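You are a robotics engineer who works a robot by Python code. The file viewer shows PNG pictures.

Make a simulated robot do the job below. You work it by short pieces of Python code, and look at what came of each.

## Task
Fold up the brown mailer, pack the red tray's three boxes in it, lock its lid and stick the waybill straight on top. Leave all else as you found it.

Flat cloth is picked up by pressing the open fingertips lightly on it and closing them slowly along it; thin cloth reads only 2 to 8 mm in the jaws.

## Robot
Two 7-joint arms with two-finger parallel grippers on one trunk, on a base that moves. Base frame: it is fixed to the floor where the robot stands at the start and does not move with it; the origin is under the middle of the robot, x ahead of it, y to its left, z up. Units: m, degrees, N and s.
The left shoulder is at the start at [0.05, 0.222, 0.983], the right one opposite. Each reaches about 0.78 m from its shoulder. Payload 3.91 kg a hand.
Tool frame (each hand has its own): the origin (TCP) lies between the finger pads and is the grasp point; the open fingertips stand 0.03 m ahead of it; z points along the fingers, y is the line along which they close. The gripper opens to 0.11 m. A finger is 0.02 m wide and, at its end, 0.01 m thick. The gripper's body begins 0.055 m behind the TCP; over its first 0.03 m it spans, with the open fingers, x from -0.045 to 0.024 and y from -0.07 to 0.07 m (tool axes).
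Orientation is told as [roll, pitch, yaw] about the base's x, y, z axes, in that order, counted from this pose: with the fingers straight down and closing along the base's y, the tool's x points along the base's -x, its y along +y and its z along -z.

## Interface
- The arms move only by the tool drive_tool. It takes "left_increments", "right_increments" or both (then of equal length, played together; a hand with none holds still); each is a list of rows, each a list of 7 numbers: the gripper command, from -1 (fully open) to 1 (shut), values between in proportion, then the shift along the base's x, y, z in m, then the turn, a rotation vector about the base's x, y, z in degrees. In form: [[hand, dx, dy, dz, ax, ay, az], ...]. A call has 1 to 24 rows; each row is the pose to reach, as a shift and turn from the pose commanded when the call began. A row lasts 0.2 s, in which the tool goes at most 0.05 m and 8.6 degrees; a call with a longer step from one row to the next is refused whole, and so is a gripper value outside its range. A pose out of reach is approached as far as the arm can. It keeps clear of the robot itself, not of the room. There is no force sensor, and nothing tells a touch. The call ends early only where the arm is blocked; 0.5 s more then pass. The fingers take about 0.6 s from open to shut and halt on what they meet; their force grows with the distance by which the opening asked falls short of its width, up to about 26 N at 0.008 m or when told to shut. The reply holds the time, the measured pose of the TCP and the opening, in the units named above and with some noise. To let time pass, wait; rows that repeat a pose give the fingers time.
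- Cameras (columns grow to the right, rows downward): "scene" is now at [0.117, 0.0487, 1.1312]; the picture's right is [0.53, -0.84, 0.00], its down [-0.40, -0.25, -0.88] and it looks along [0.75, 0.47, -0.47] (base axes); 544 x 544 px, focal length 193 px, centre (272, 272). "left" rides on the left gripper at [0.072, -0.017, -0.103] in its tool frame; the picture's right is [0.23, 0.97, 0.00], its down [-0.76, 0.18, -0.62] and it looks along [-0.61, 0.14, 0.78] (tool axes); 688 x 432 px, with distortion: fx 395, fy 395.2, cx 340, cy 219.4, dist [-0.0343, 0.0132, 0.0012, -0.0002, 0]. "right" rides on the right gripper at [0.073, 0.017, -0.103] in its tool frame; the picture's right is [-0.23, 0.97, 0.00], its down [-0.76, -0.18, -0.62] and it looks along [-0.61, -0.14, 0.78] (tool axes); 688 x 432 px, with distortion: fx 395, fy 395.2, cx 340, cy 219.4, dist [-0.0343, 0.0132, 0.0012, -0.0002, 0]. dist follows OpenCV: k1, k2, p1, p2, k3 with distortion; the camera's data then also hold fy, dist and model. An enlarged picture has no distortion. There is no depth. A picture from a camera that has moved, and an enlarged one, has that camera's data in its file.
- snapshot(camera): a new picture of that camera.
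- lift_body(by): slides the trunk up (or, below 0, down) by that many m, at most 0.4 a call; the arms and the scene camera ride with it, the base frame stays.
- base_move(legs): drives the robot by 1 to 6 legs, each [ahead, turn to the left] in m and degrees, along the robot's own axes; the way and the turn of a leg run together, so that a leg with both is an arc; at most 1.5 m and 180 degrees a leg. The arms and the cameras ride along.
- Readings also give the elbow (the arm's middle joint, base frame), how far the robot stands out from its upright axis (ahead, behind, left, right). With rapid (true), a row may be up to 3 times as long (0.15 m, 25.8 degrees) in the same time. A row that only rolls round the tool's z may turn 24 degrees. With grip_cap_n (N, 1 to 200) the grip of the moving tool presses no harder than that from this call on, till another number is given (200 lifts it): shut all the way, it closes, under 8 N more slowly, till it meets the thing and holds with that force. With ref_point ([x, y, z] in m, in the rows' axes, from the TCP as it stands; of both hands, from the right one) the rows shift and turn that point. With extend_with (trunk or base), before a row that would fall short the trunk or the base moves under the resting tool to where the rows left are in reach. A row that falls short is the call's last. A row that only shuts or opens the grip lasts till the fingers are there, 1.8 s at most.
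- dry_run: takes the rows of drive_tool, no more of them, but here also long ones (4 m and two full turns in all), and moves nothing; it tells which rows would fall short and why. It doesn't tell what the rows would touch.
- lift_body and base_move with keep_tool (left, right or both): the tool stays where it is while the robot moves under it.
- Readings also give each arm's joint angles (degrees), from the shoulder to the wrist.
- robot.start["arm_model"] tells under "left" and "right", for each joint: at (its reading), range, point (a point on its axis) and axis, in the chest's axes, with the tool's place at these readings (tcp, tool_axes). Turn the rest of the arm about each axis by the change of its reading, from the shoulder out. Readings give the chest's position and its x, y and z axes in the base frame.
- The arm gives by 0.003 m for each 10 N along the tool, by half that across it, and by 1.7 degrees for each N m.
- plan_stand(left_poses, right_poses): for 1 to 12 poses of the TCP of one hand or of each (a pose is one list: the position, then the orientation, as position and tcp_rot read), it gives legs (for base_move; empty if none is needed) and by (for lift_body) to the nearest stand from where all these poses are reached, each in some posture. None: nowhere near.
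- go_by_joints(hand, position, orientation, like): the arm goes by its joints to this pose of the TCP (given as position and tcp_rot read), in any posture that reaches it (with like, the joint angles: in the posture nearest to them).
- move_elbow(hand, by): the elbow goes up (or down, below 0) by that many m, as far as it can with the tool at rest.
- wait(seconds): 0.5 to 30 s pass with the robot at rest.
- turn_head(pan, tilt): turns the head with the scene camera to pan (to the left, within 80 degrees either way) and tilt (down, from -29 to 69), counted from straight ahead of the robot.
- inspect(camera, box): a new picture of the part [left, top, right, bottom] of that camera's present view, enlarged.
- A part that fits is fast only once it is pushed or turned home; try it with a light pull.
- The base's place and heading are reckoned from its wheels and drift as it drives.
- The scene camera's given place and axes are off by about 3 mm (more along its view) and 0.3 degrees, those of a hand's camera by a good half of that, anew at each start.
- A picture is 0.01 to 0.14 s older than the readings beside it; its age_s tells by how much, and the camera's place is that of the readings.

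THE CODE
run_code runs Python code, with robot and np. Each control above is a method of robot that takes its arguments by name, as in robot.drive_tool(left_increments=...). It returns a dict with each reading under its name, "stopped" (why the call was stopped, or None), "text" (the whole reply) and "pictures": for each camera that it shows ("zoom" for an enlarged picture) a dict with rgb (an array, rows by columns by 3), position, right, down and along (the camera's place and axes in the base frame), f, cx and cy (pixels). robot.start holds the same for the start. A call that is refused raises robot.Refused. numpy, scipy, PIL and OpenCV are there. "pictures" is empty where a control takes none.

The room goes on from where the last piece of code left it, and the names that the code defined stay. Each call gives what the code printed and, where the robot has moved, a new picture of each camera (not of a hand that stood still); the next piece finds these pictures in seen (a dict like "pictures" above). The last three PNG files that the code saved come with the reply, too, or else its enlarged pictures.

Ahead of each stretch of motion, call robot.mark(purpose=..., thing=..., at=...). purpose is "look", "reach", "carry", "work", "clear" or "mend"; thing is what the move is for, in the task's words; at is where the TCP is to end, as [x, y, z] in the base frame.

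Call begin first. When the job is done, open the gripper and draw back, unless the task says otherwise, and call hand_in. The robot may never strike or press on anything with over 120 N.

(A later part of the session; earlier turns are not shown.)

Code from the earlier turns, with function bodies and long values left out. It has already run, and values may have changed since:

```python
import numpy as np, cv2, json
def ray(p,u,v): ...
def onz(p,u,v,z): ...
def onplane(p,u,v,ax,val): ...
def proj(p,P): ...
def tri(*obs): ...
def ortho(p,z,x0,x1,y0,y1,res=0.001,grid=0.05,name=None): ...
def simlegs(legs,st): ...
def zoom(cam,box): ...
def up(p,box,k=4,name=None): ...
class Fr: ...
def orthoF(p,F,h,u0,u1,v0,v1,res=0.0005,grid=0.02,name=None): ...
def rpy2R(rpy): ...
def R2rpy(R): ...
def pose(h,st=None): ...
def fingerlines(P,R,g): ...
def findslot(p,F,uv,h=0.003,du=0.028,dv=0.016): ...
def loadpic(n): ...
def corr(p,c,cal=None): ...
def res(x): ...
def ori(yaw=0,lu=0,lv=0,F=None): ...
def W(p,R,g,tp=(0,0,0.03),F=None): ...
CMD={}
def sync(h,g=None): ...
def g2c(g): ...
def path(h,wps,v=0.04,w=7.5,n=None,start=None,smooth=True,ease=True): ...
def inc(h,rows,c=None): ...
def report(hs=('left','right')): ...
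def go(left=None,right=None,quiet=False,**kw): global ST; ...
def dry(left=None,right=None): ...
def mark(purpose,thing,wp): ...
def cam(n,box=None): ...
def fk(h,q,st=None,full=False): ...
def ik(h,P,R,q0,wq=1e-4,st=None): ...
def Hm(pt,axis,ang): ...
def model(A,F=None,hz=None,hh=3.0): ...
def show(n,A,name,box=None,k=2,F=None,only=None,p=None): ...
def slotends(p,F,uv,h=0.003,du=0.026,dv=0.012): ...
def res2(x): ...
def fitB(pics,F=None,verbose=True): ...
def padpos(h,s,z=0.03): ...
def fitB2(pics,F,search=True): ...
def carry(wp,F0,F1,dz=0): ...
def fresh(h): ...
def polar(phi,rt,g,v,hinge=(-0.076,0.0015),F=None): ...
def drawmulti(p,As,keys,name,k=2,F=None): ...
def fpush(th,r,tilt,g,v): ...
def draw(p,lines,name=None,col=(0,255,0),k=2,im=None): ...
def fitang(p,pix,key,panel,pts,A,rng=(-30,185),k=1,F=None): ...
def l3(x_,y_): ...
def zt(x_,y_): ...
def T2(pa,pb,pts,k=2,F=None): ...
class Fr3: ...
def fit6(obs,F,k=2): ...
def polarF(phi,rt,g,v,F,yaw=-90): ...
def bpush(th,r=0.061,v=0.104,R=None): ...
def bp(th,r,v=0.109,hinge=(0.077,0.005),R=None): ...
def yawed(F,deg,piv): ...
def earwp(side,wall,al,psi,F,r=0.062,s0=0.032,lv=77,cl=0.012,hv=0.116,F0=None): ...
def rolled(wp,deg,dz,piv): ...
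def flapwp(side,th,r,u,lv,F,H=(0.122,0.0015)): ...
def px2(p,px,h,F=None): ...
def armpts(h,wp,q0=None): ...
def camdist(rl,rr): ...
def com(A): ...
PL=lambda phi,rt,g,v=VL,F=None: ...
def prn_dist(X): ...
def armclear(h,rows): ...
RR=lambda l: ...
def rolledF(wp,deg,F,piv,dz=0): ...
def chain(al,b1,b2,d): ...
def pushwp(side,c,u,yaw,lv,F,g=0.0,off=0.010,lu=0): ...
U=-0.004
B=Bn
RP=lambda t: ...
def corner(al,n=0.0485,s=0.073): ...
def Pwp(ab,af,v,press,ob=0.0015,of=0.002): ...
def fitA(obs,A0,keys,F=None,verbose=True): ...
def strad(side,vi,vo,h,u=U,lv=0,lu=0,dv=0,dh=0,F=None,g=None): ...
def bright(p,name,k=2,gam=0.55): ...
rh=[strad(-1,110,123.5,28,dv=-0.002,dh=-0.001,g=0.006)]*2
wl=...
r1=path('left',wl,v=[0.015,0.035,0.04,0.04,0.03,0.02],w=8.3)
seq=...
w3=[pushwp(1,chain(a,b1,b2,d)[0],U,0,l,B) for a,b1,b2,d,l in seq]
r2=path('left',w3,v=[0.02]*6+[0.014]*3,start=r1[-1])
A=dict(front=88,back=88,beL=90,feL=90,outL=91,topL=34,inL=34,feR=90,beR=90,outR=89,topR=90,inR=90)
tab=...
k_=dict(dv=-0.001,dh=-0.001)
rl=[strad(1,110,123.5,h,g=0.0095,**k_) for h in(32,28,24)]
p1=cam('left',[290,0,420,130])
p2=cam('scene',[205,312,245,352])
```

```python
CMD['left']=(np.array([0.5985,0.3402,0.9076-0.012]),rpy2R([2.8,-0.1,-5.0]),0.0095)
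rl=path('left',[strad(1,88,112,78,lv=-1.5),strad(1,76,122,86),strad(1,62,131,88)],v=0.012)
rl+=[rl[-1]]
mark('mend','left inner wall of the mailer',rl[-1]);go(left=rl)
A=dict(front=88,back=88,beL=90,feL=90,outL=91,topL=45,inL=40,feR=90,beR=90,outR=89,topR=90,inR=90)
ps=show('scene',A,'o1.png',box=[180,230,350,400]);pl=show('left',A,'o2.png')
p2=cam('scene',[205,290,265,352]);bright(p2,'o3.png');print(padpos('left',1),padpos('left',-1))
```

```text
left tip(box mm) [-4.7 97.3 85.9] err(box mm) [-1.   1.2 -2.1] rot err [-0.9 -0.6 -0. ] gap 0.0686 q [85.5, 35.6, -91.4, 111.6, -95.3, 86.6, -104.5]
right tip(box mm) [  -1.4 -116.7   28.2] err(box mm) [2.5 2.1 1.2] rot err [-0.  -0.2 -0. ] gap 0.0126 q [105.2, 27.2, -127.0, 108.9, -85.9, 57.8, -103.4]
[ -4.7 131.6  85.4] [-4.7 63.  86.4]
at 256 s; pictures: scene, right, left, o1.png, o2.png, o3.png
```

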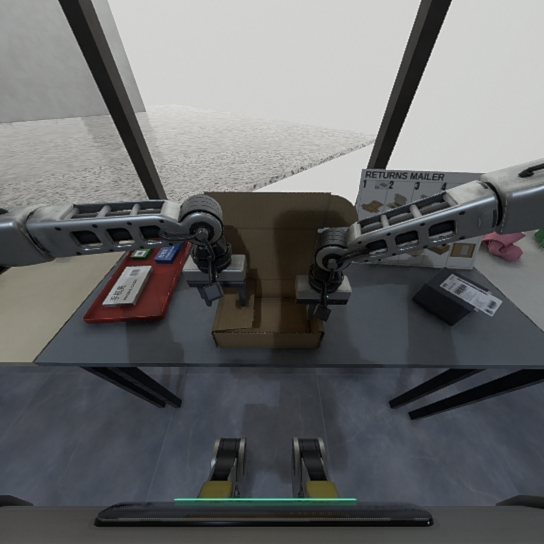

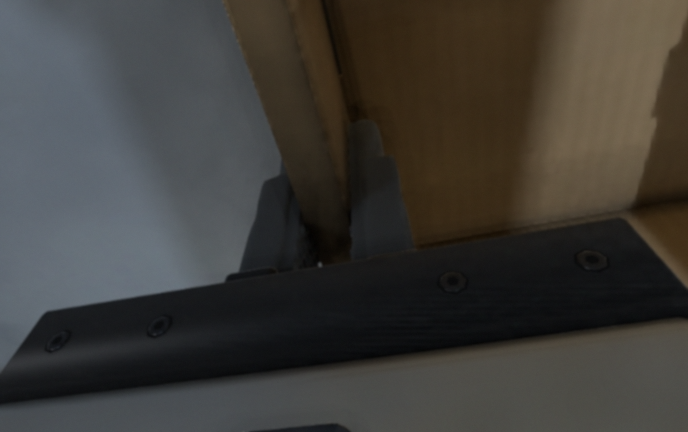

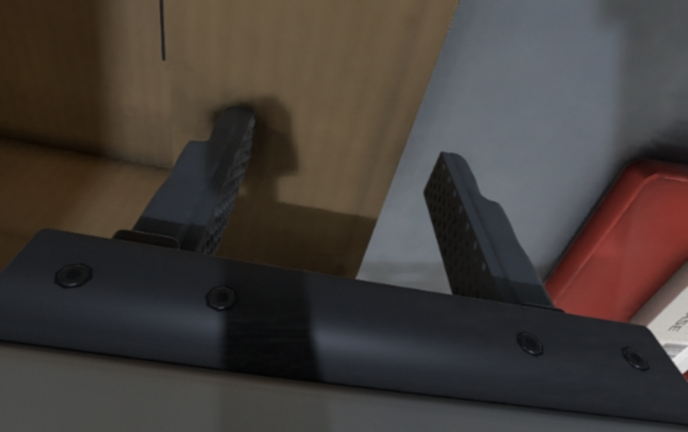

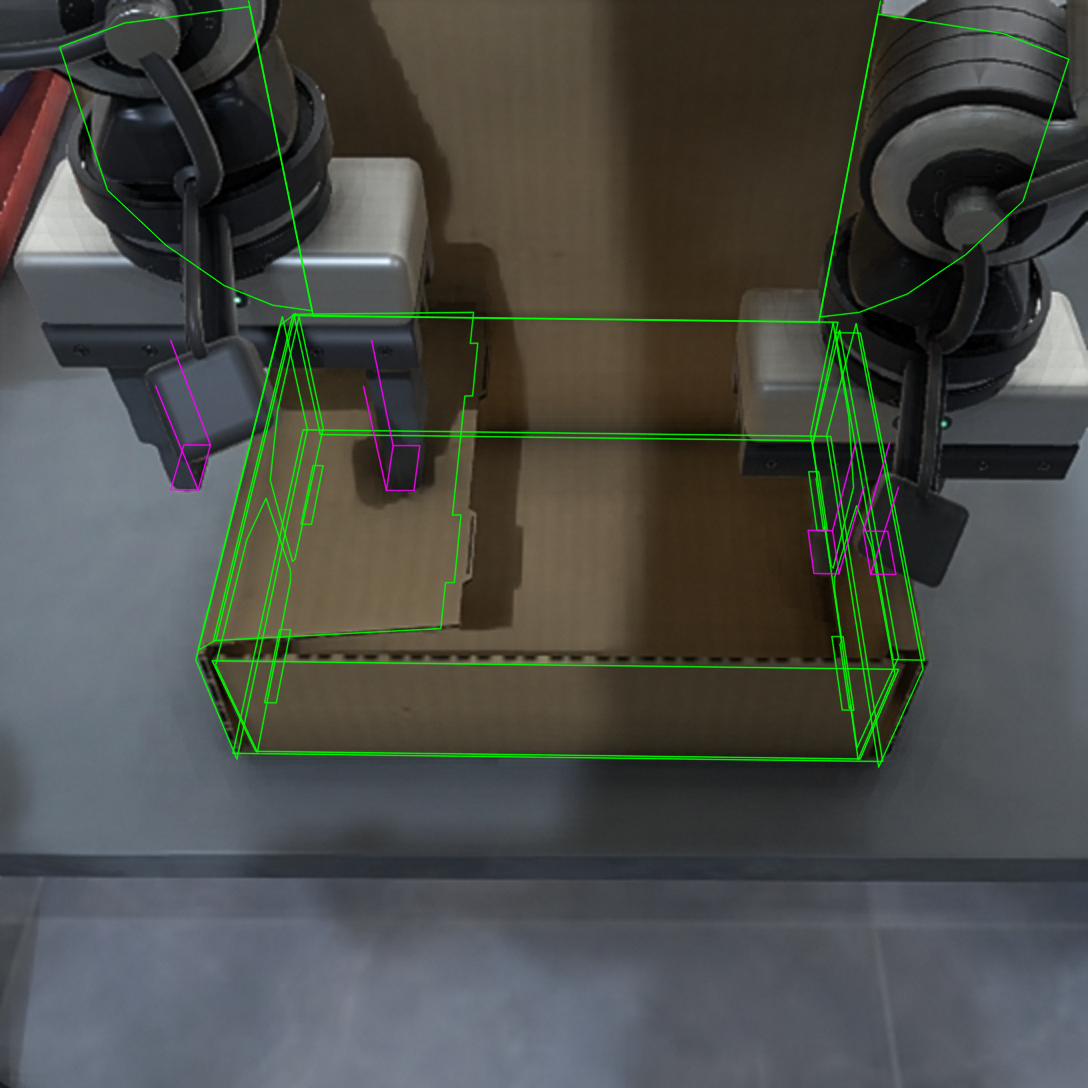

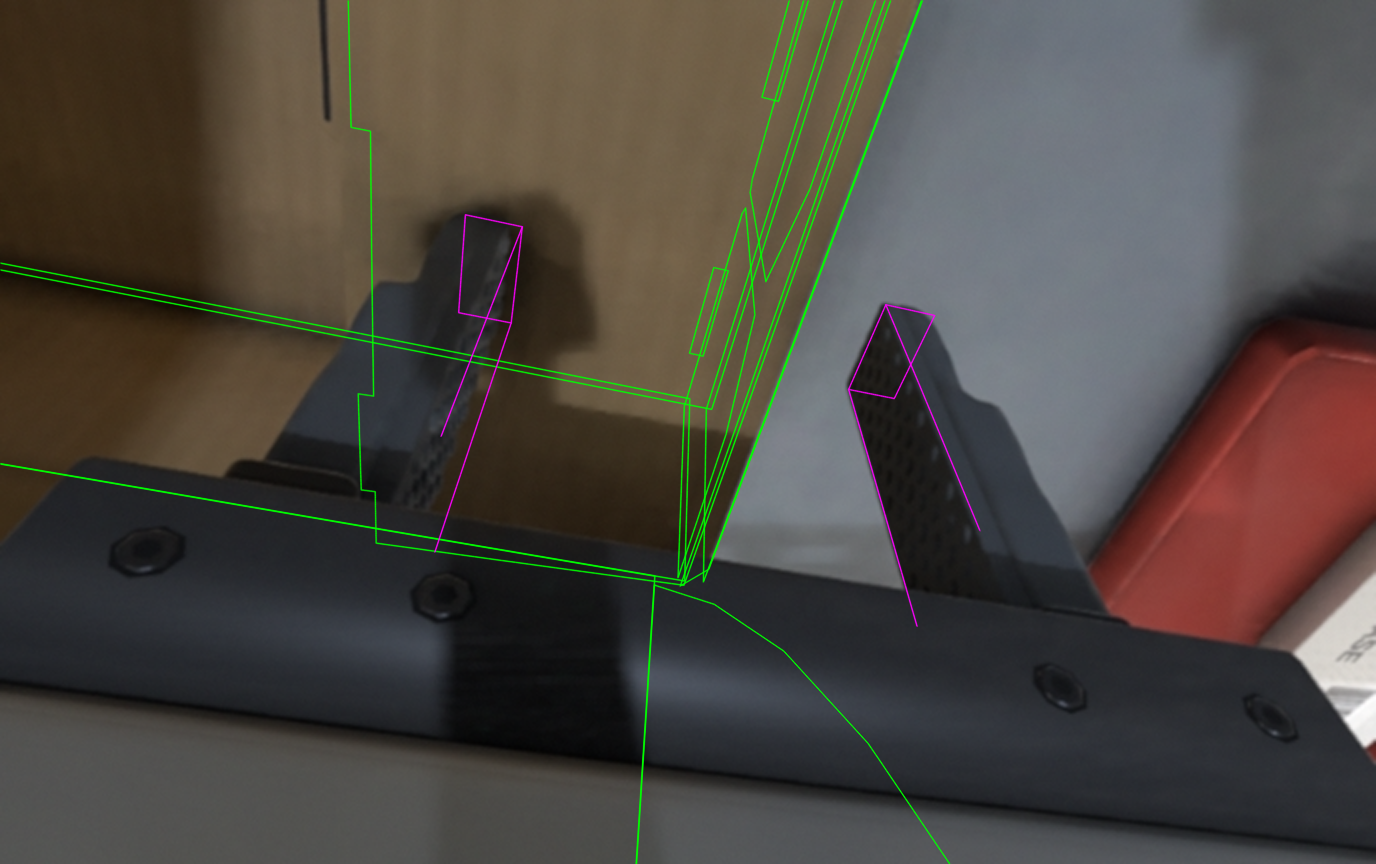

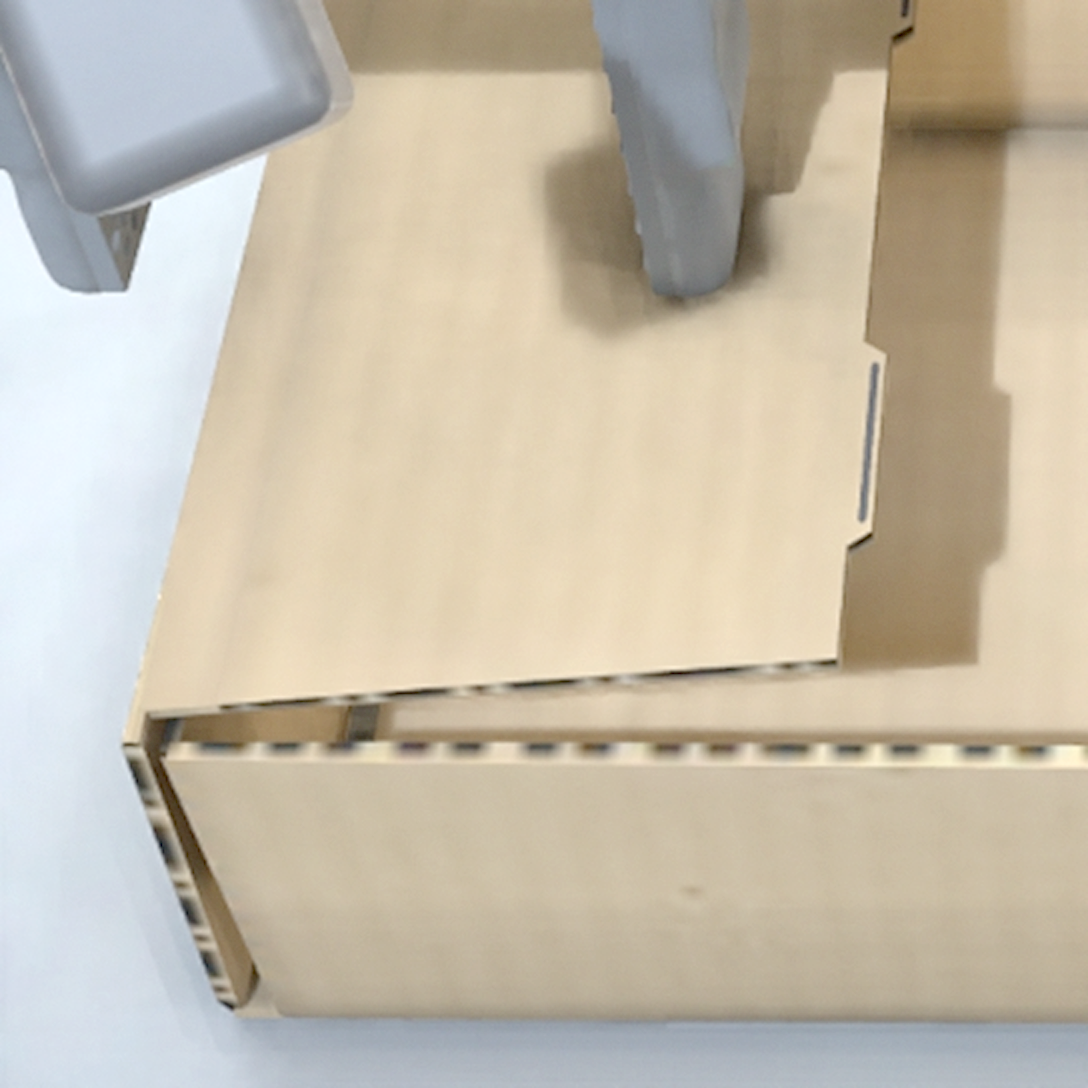

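```python
class Halt(Exception): pass
def run(left=None,right=None,**kw):
    ok=go(left=left,right=right,**kw)
    if not ok:
        for h,r_ in(('left',left),('right',right)):
            if r_: sync(h)
        raise Halt('stopped; CMD synced to the measured pose')
tab=[(62,131,79),(62,130.5,70),(64,130,61)]
rl=[strad(1,a,b,h,u=-0.003,dv=0,dh=-0.001) for a,b,h in tab]
mark('work','left inner wall of the mailer',rl[-1]);run(left=rl)
pl=cam('left');bright(pl,'o2.png',gam=0.7);p2=cam('scene',[205,290,265,352]);bright(p2,'o3.png');print(padpos('left',1),padpos('left',-1))
```

```text
left tip(box mm) [-5.1 97.3 58.3] err(box mm) [-2.3  0.9 -1.7] rot err [-1.2 -0.4 -0.1] gap 0.066 q [82.5, 35.6, -93.2, 110.4, -98.6, 83.7, -105.3]
right tip(box mm) [  -1.5 -116.4   27.9] err(box mm) [2.4 2.4 0.9] rot err [-0.  -0.2 -0.2] gap 0.0126 q [105.1, 27.1, -127.0, 108.9, -85.9, 57.7, -103.2]
[ -5.1 130.3  57.6] [-5.2 64.3 59. ]
at 257 s; pictures: scene, left, o2.png, o3.png
```

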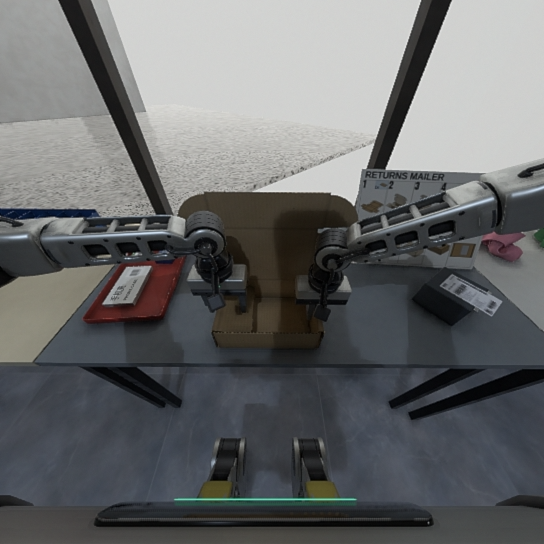

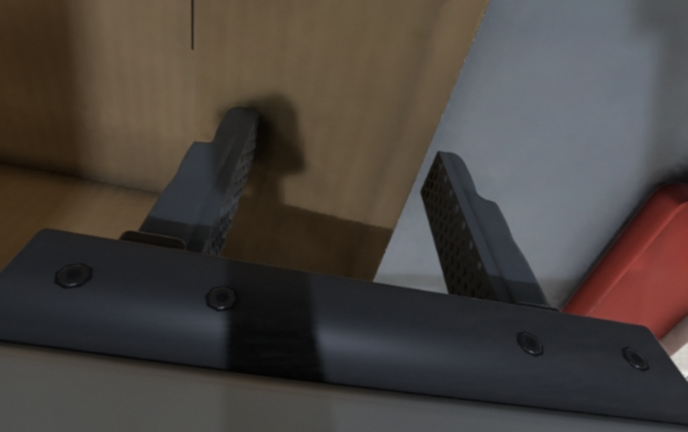

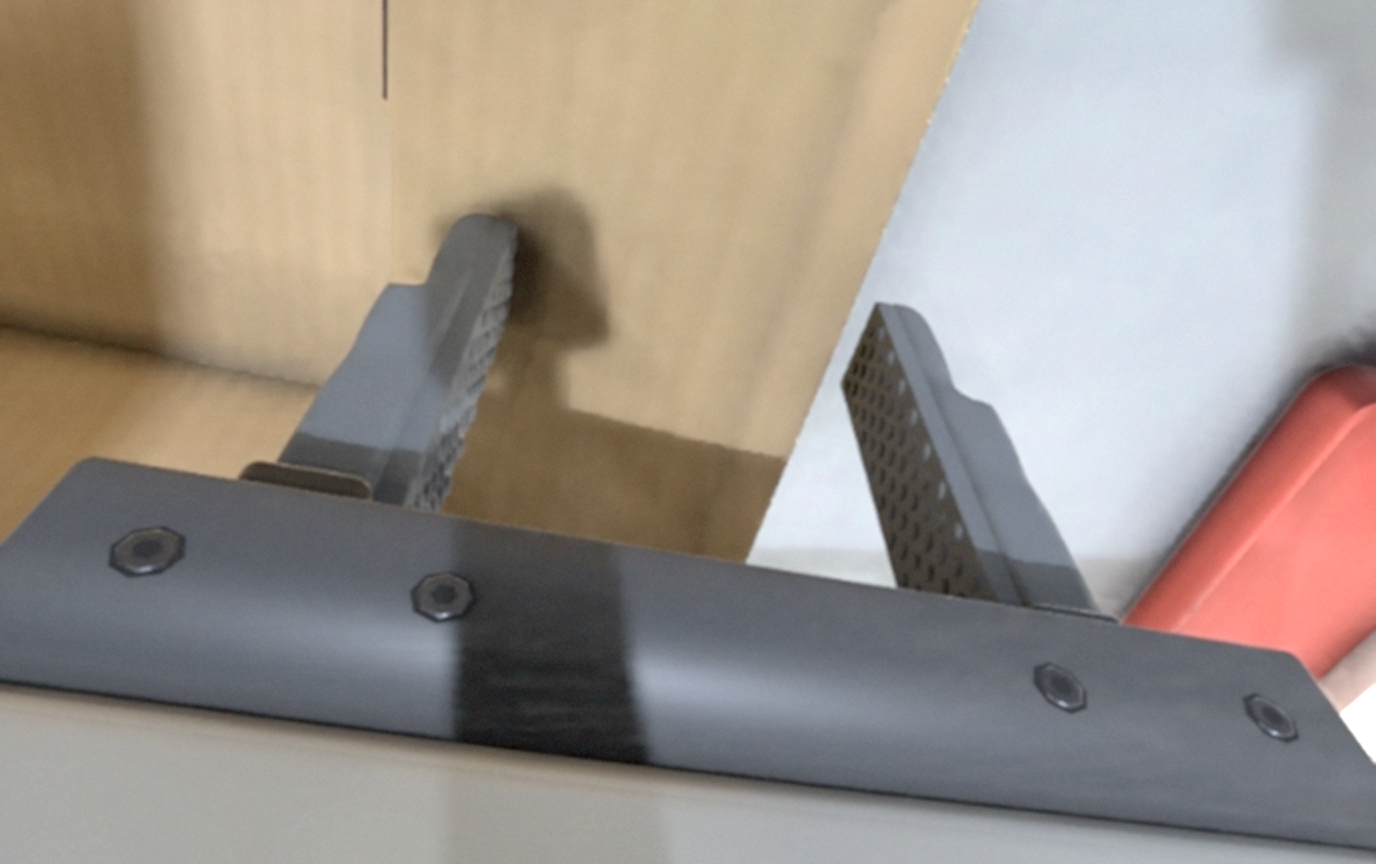

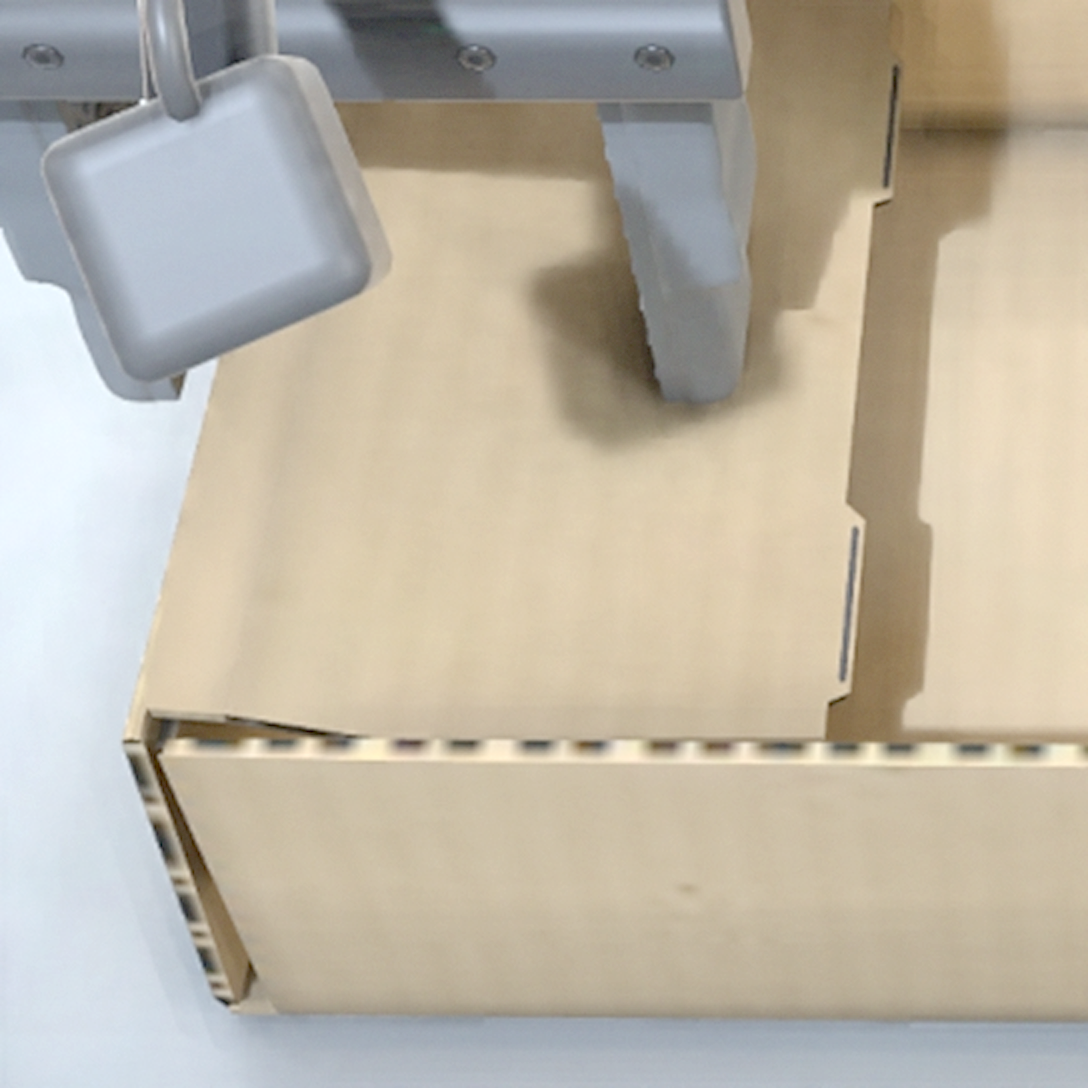

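```python
k_=dict(u=-0.003,dv=-0.0007,dh=0.001)
tab=[(68,128.5,51),(75,127,43),(84,126,37),(93,125.5,34.5),(102,125,35),(108,124,36)]
rl=[strad(1,a,b,h,**k_) for a,b,h in tab]+[strad(1,110,123.5,36,g=0.0095,**k_)]*3
mark('work','left inner wall of the mailer',rl[-1]);run(left=rl)
p1=cam('left',[290,0,420,130]);bright(p1,'o1.png');print(padpos('left',1),padpos('left',-1))
p2=cam('scene',[205,312,245,352]);bright(p2,'o3.png');
```

```text
left tip(box mm) [ -3.4 112.9  37.4] err(box mm) [-0.7 -2.1  0.4] rot err [-2.  -0.7 -0. ] gap 0.023 q [80.0, 38.7, -94.5, 110.6, -101.1, 80.6, -107.6]
right tip(box mm) [  -2.1 -115.5   29. ] err(box mm) [1.7 3.3 2. ] rot err [-0.  -0.2 -0.2] gap 0.0126 q [105.1, 27.0, -127.0, 108.8, -86.0, 57.6, -103.0]
[ -3.4 124.4  37. ] [ -3.4 101.4  37.8]
at 259 s; pictures: scene, left, o1.png, o3.png
```

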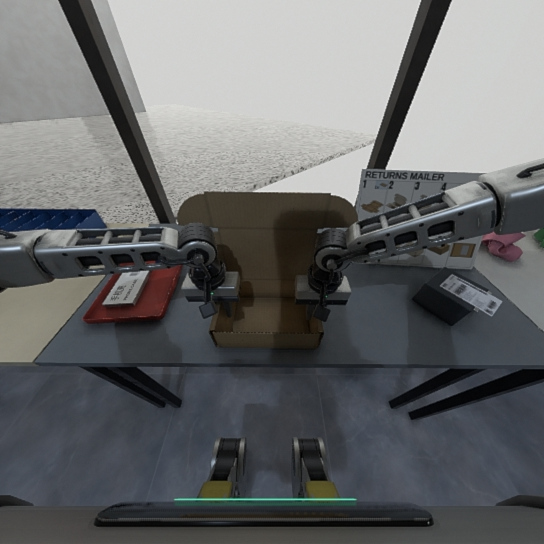

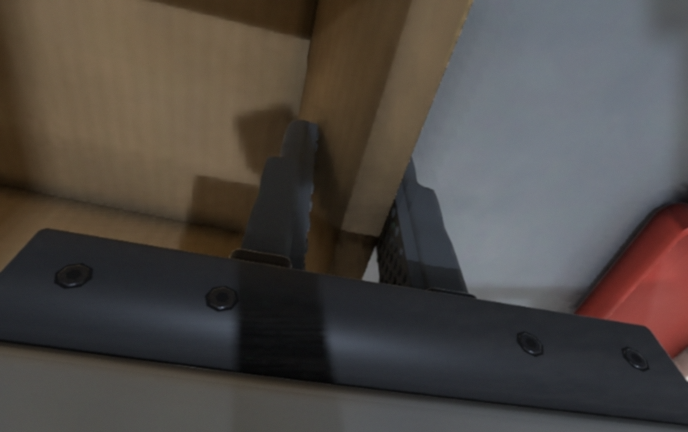

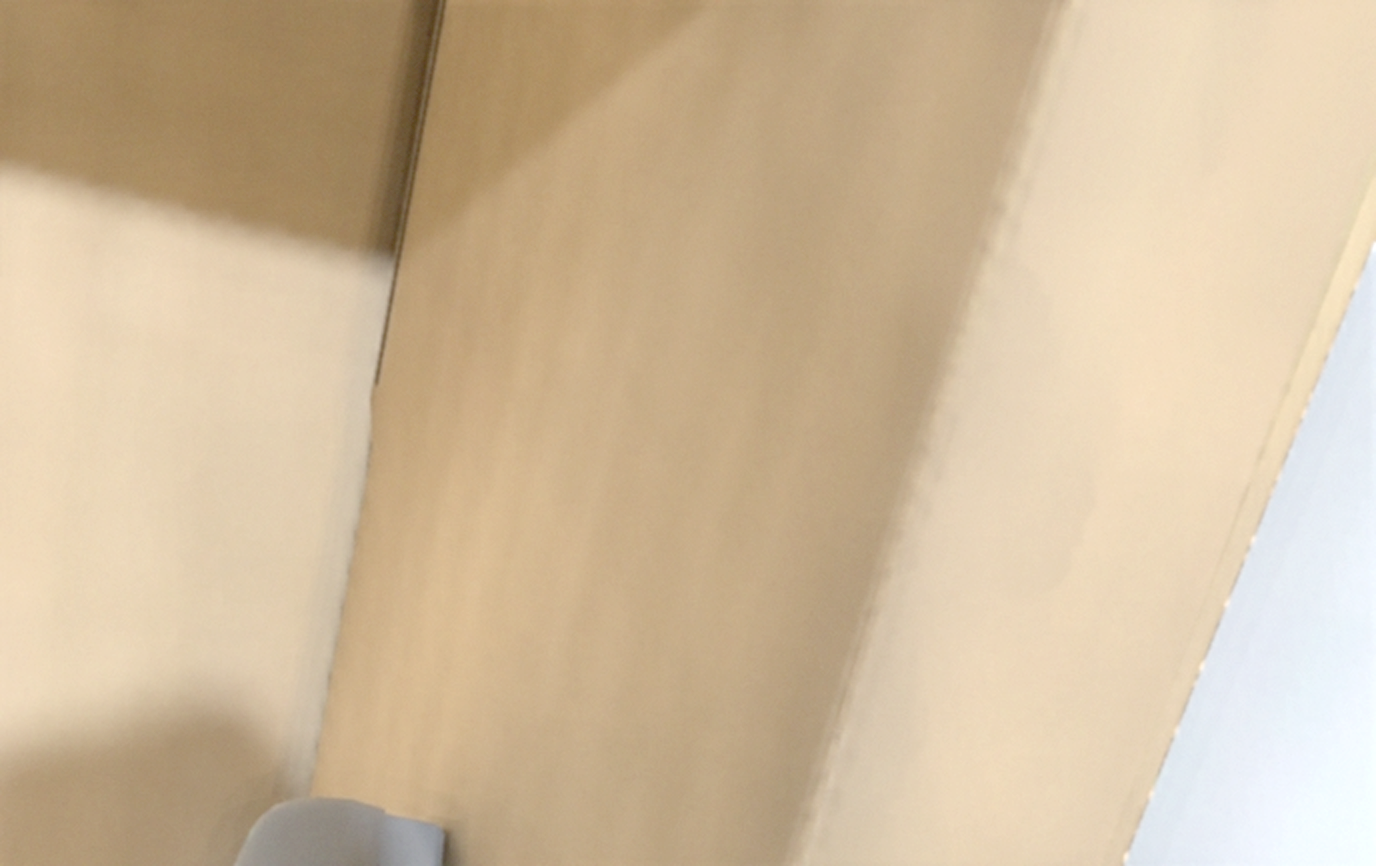

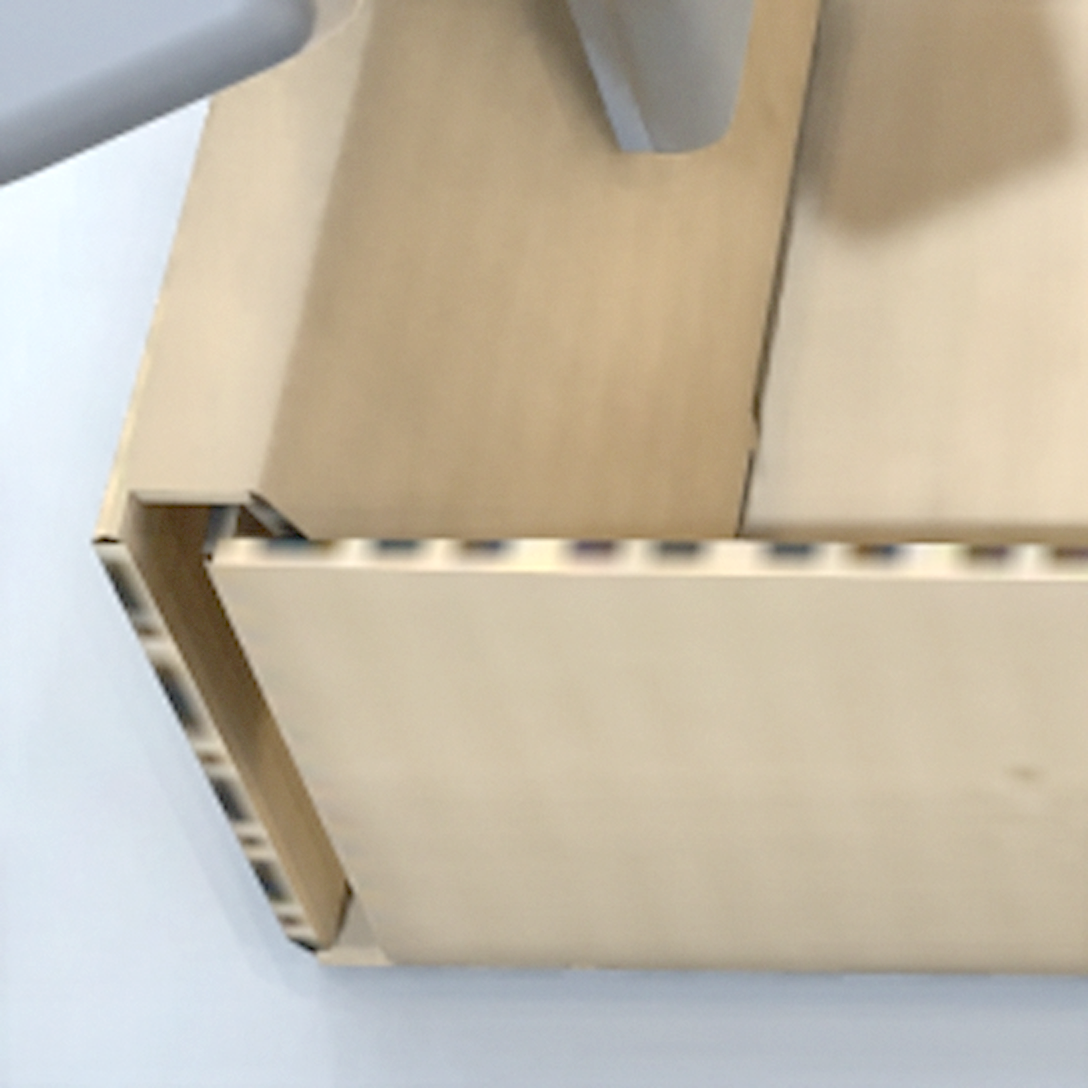

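```python
k_=dict(u=-0.003,dv=-0.0003,dh=0.001)
rl=[strad(1,94,127,37,**k_),strad(1,92,127,36,**k_),strad(1,90,127,26,**k_),strad(1,90,126.5,16,**k_),strad(1,97,125.5,16,**k_),strad(1,103,125,17,**k_),strad(1,108,124,18,**k_)]+[strad(1,110,123.5,18,g=0.0095,**k_)]*3
mark('work','left inner wall of the mailer',rl[-1]);run(left=rl)
p1=cam('left',[290,0,420,130]);bright(p1,'o1.png');print(padpos('left',1),padpos('left',-1))
p2=cam('scene',[205,312,245,352]);bright(p2,'o3.png');
```

```text
left tip(box mm) [ -5.7 115.3  19.2] err(box mm) [-3.  -0.6  0.2] rot err [-1.1 -0.6  0.1] gap 0.0131 q [78.2, 38.2, -95.9, 109.6, -103.5, 79.6, -107.5]
right tip(box mm) [  -1.8 -116.3   27.4] err(box mm) [2.1 2.5 0.4] rot err [-0.1 -0.1 -0.2] gap 0.0126 q [105.1, 27.1, -127.0, 108.8, -85.9, 57.8, -103.2]
[ -5.7 121.8  19.1] [ -5.7 108.7  19.3]
at 262 s; pictures: scene, left, o1.png, o3.png
```

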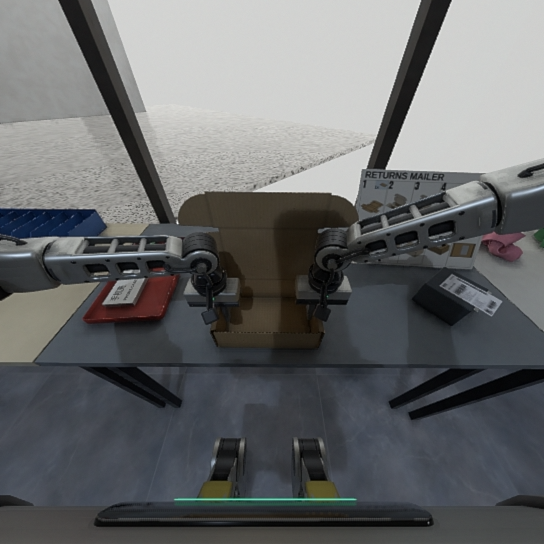

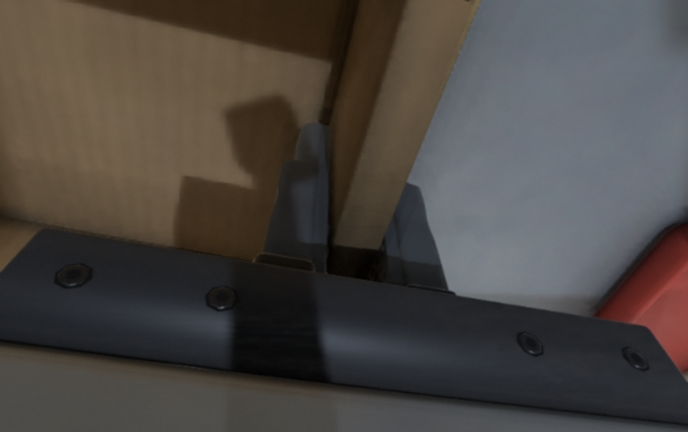

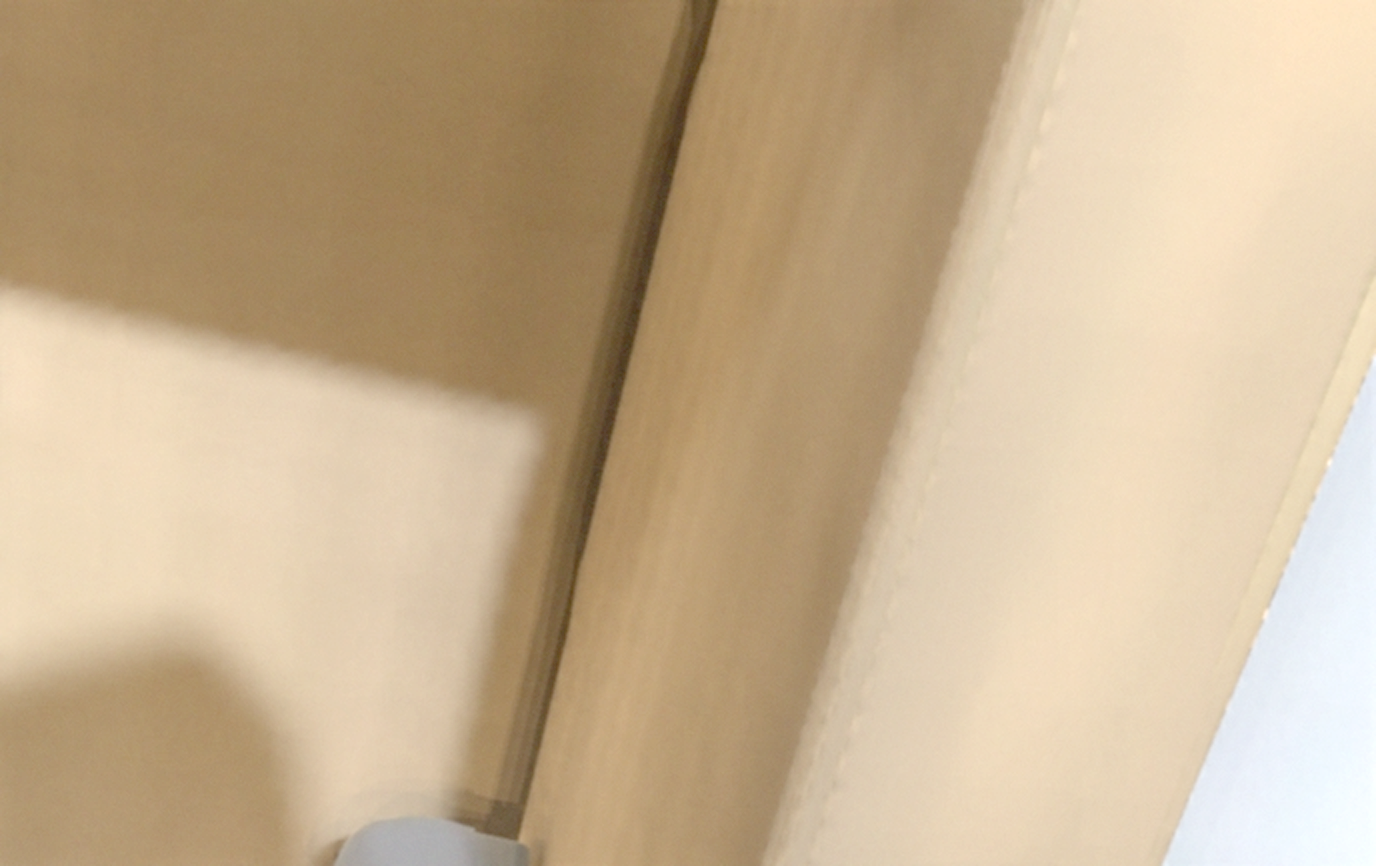

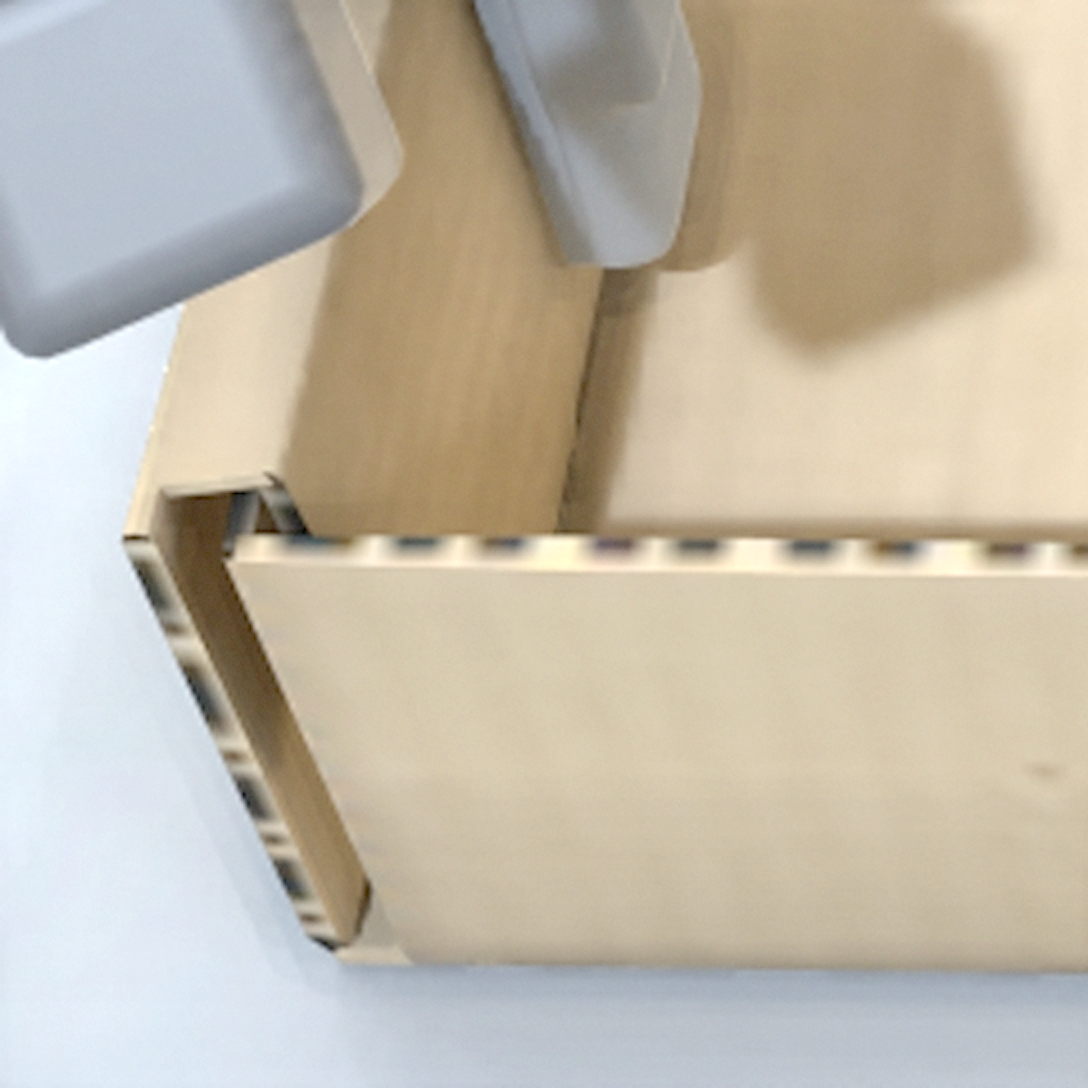

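```python
k_=dict(u=-0.003,dv=0.0003,dh=0.001,lv=-1.2)
rl=[strad(1,110,123.5,18.5,g=0.006,**k_)]*2
mark('work','left inner wall of the mailer (pressing its top down)',rl[-1]);run(left=rl)
p1=cam('left',[290,0,420,130]);bright(p1,'o2.png')
rl=[strad(1,110,123.5,h,g=0.006,**k_) for h in(14.5,11,7)]
run(left=rl)
p1=cam('left',[290,0,420,130]);bright(p1,'o1.png');print(padpos('left',1),padpos('left',-1))
p2=cam('scene',[205,312,245,352]);bright(p2,'o3.png');
```

```text
left tip(box mm) [ -5.5 116.9  18.2] err(box mm) [-2.7  0.5 -1.3] rot err [-1.3 -0.5 -0. ] gap 0.0121 q [78.5, 37.7, -96.2, 109.5, -103.7, 80.4, -107.1]
right tip(box mm) [  -1.9 -115.9   27.3] err(box mm) [2.1 2.9 0.3] rot err [-0.1 -0.1 -0.2] gap 0.0126 q [105.1, 27.1, -127.0, 108.9, -85.9, 57.7, -103.2]
left tip(box mm) [ -5.9 117.3  17.8] err(box mm) [-3.3  0.8  9.8] rot err [-1.1 -0.8 -0.1] gap 0.0122 q [78.2, 37.3, -96.3, 109.0, -104.2, 80.4, -107.2]
right tip(box mm) [  -2.3 -115.9   27.7] err(box mm) [1.7 2.9 0.7] rot err [-0.1 -0.1 -0.3] gap 0.0126 q [105.0, 27.1, -127.0, 108.6, -85.8, 57.7, -103.3]
[ -5.9 123.4  17.8] [ -5.9 111.2  17.8]
at 263 s; pictures: scene, o2.png, o1.png, o3.png
```

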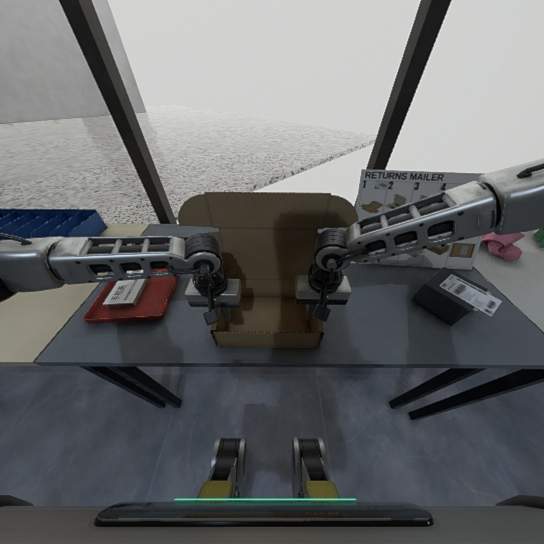

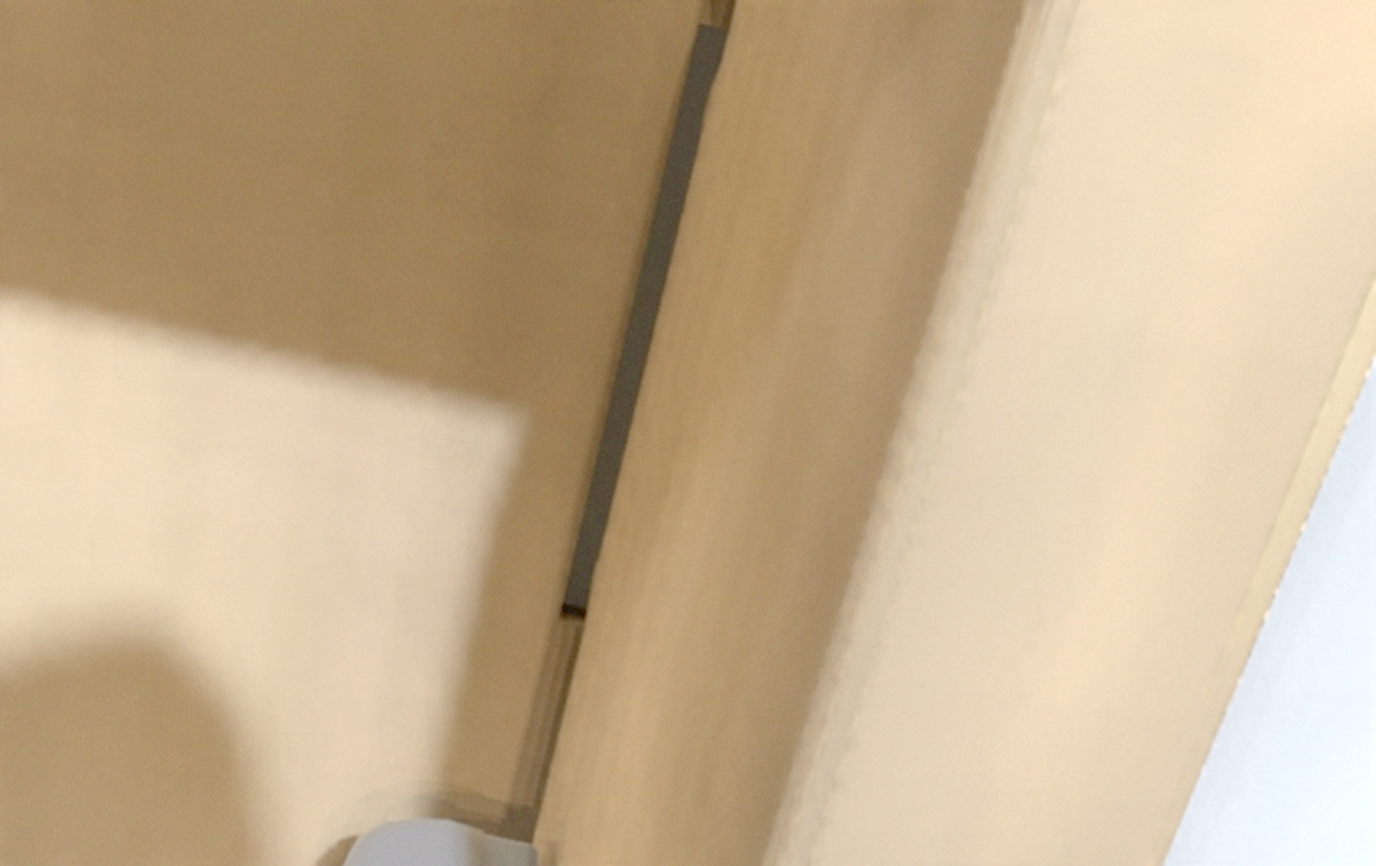

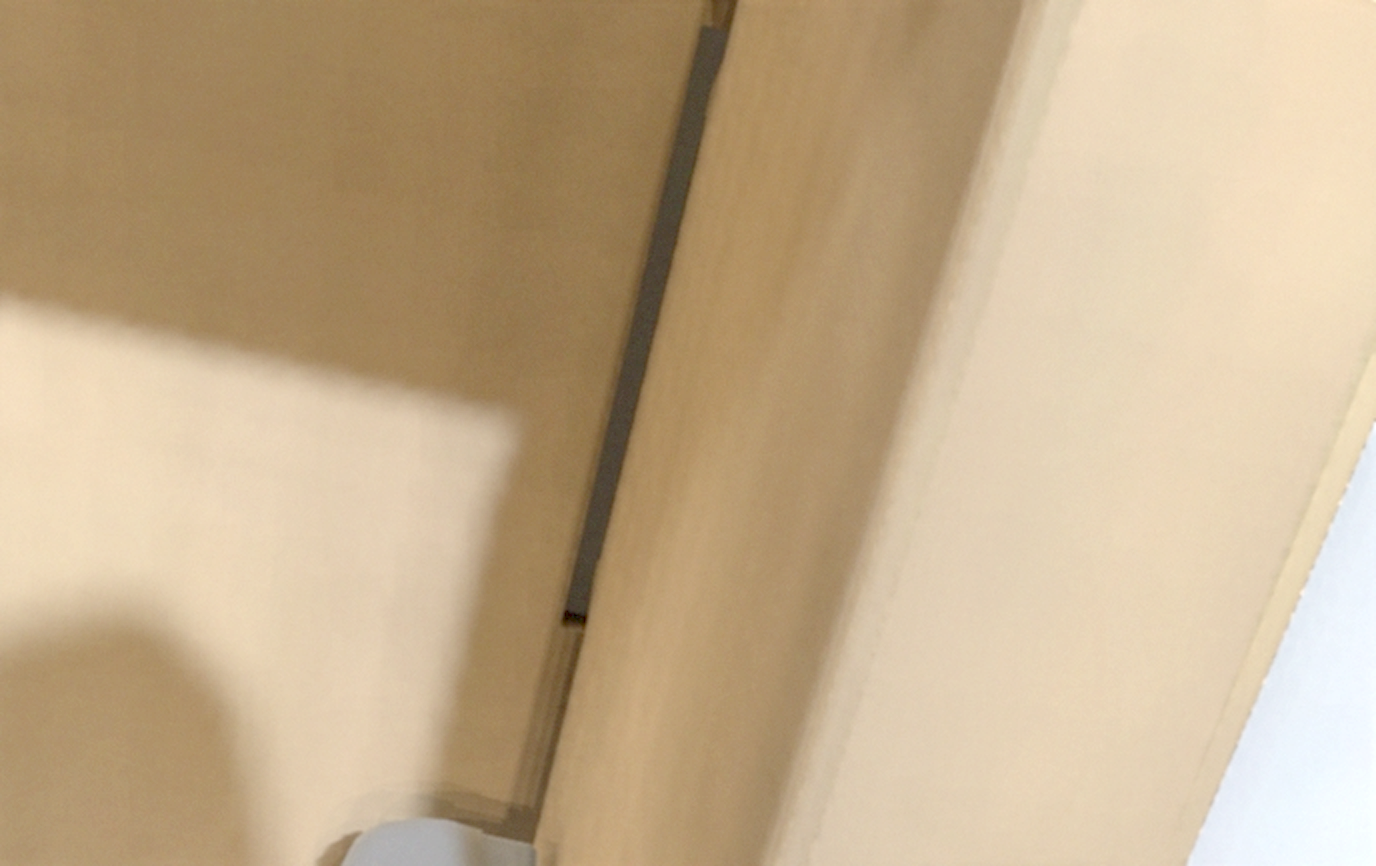

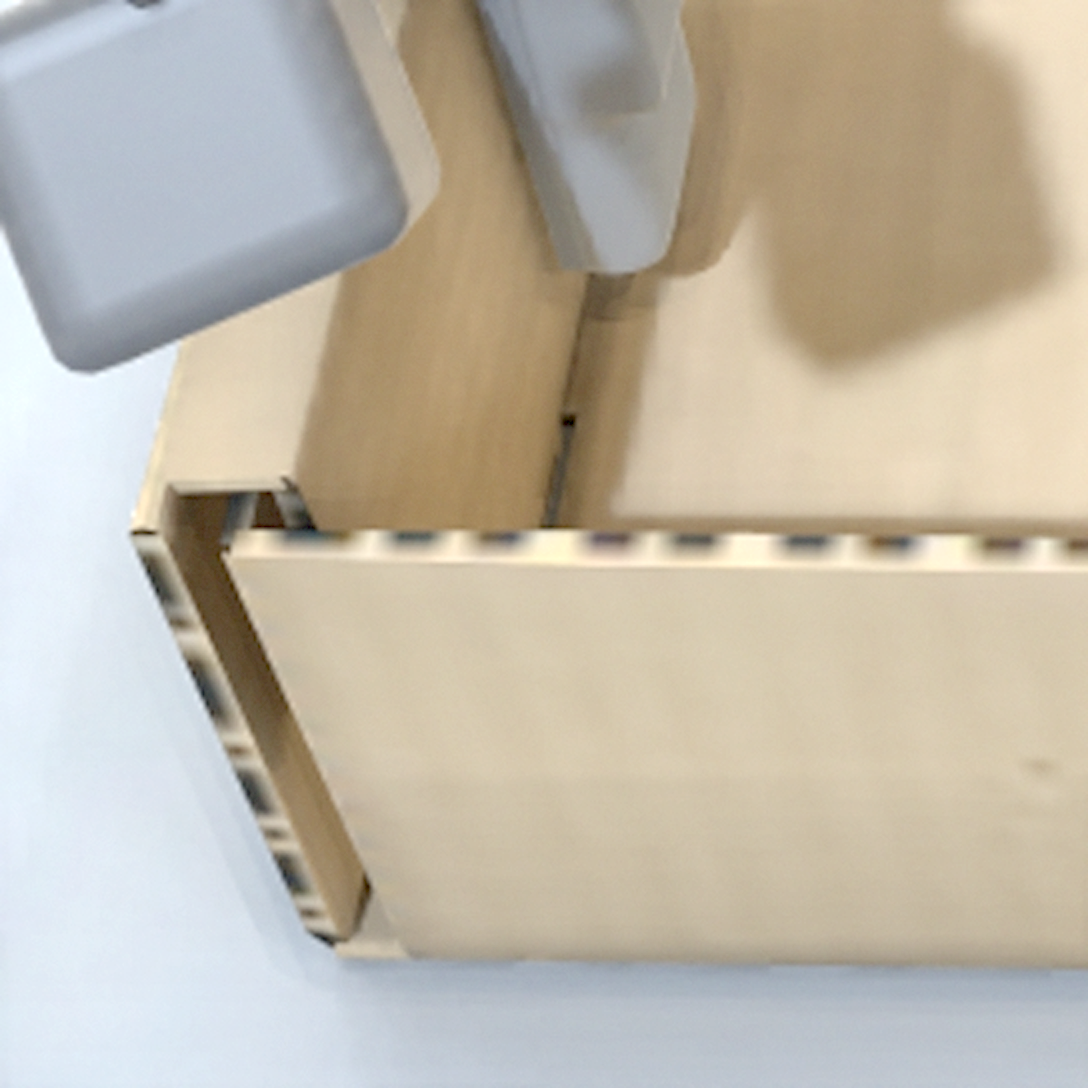

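```python
rl=[strad(1,110,123.5,7,g=0.0105,**k_)]*2
mark('work','left inner wall of the mailer (pressing its top down)',rl[-1]);run(left=rl)
p2=cam('scene',[205,312,245,352]);bright(p2,'o2.png');
rl=[strad(1,103,130,9,**k_)]*2
mark('work','left inner wall of the mailer (checking that it holds)',rl[-1]);run(left=rl)
p1=cam('left',[290,0,420,130]);bright(p1,'o1.png');print(padpos('left',1),padpos('left',-1))
p2=cam('scene',[205,312,245,352]);bright(p2,'o3.png');
```

```text
left tip(box mm) [ -4.9 116.8   9.3] err(box mm) [-2.2  0.3  1.3] rot err [-1.1 -0.5 -0.1] gap 0.0128 q [77.5, 37.1, -96.8, 108.4, -104.6, 79.8, -107.4]
right tip(box mm) [  -2.2 -116.1   27.4] err(box mm) [1.7 2.7 0.4] rot err [-0.  -0.1 -0.3] gap 0.0126 q [105.2, 27.2, -127.0, 108.9, -85.9, 57.7, -103.2]
left tip(box mm) [ -5.2 117.6   8.2] err(box mm) [-2.4  1.4 -1.8] rot err [-1.1 -0.4 -0.1] gap 0.0269 q [77.4, 37.1, -97.0, 108.6, -104.9, 79.7, -107.2]
right tip(box mm) [  -1.8 -115.9   27.6] err(box mm) [2.2 2.9 0.6] rot err [-0.1 -0.1 -0.2] gap 0.0126 q [105.2, 27.2, -127.0, 108.9, -85.9, 57.8, -103.2]
[ -5.1 131.1   8.2] [ -5.2 104.2   8.2]
at 264 s; pictures: scene, left, o2.png, o1.png, o3.png
```

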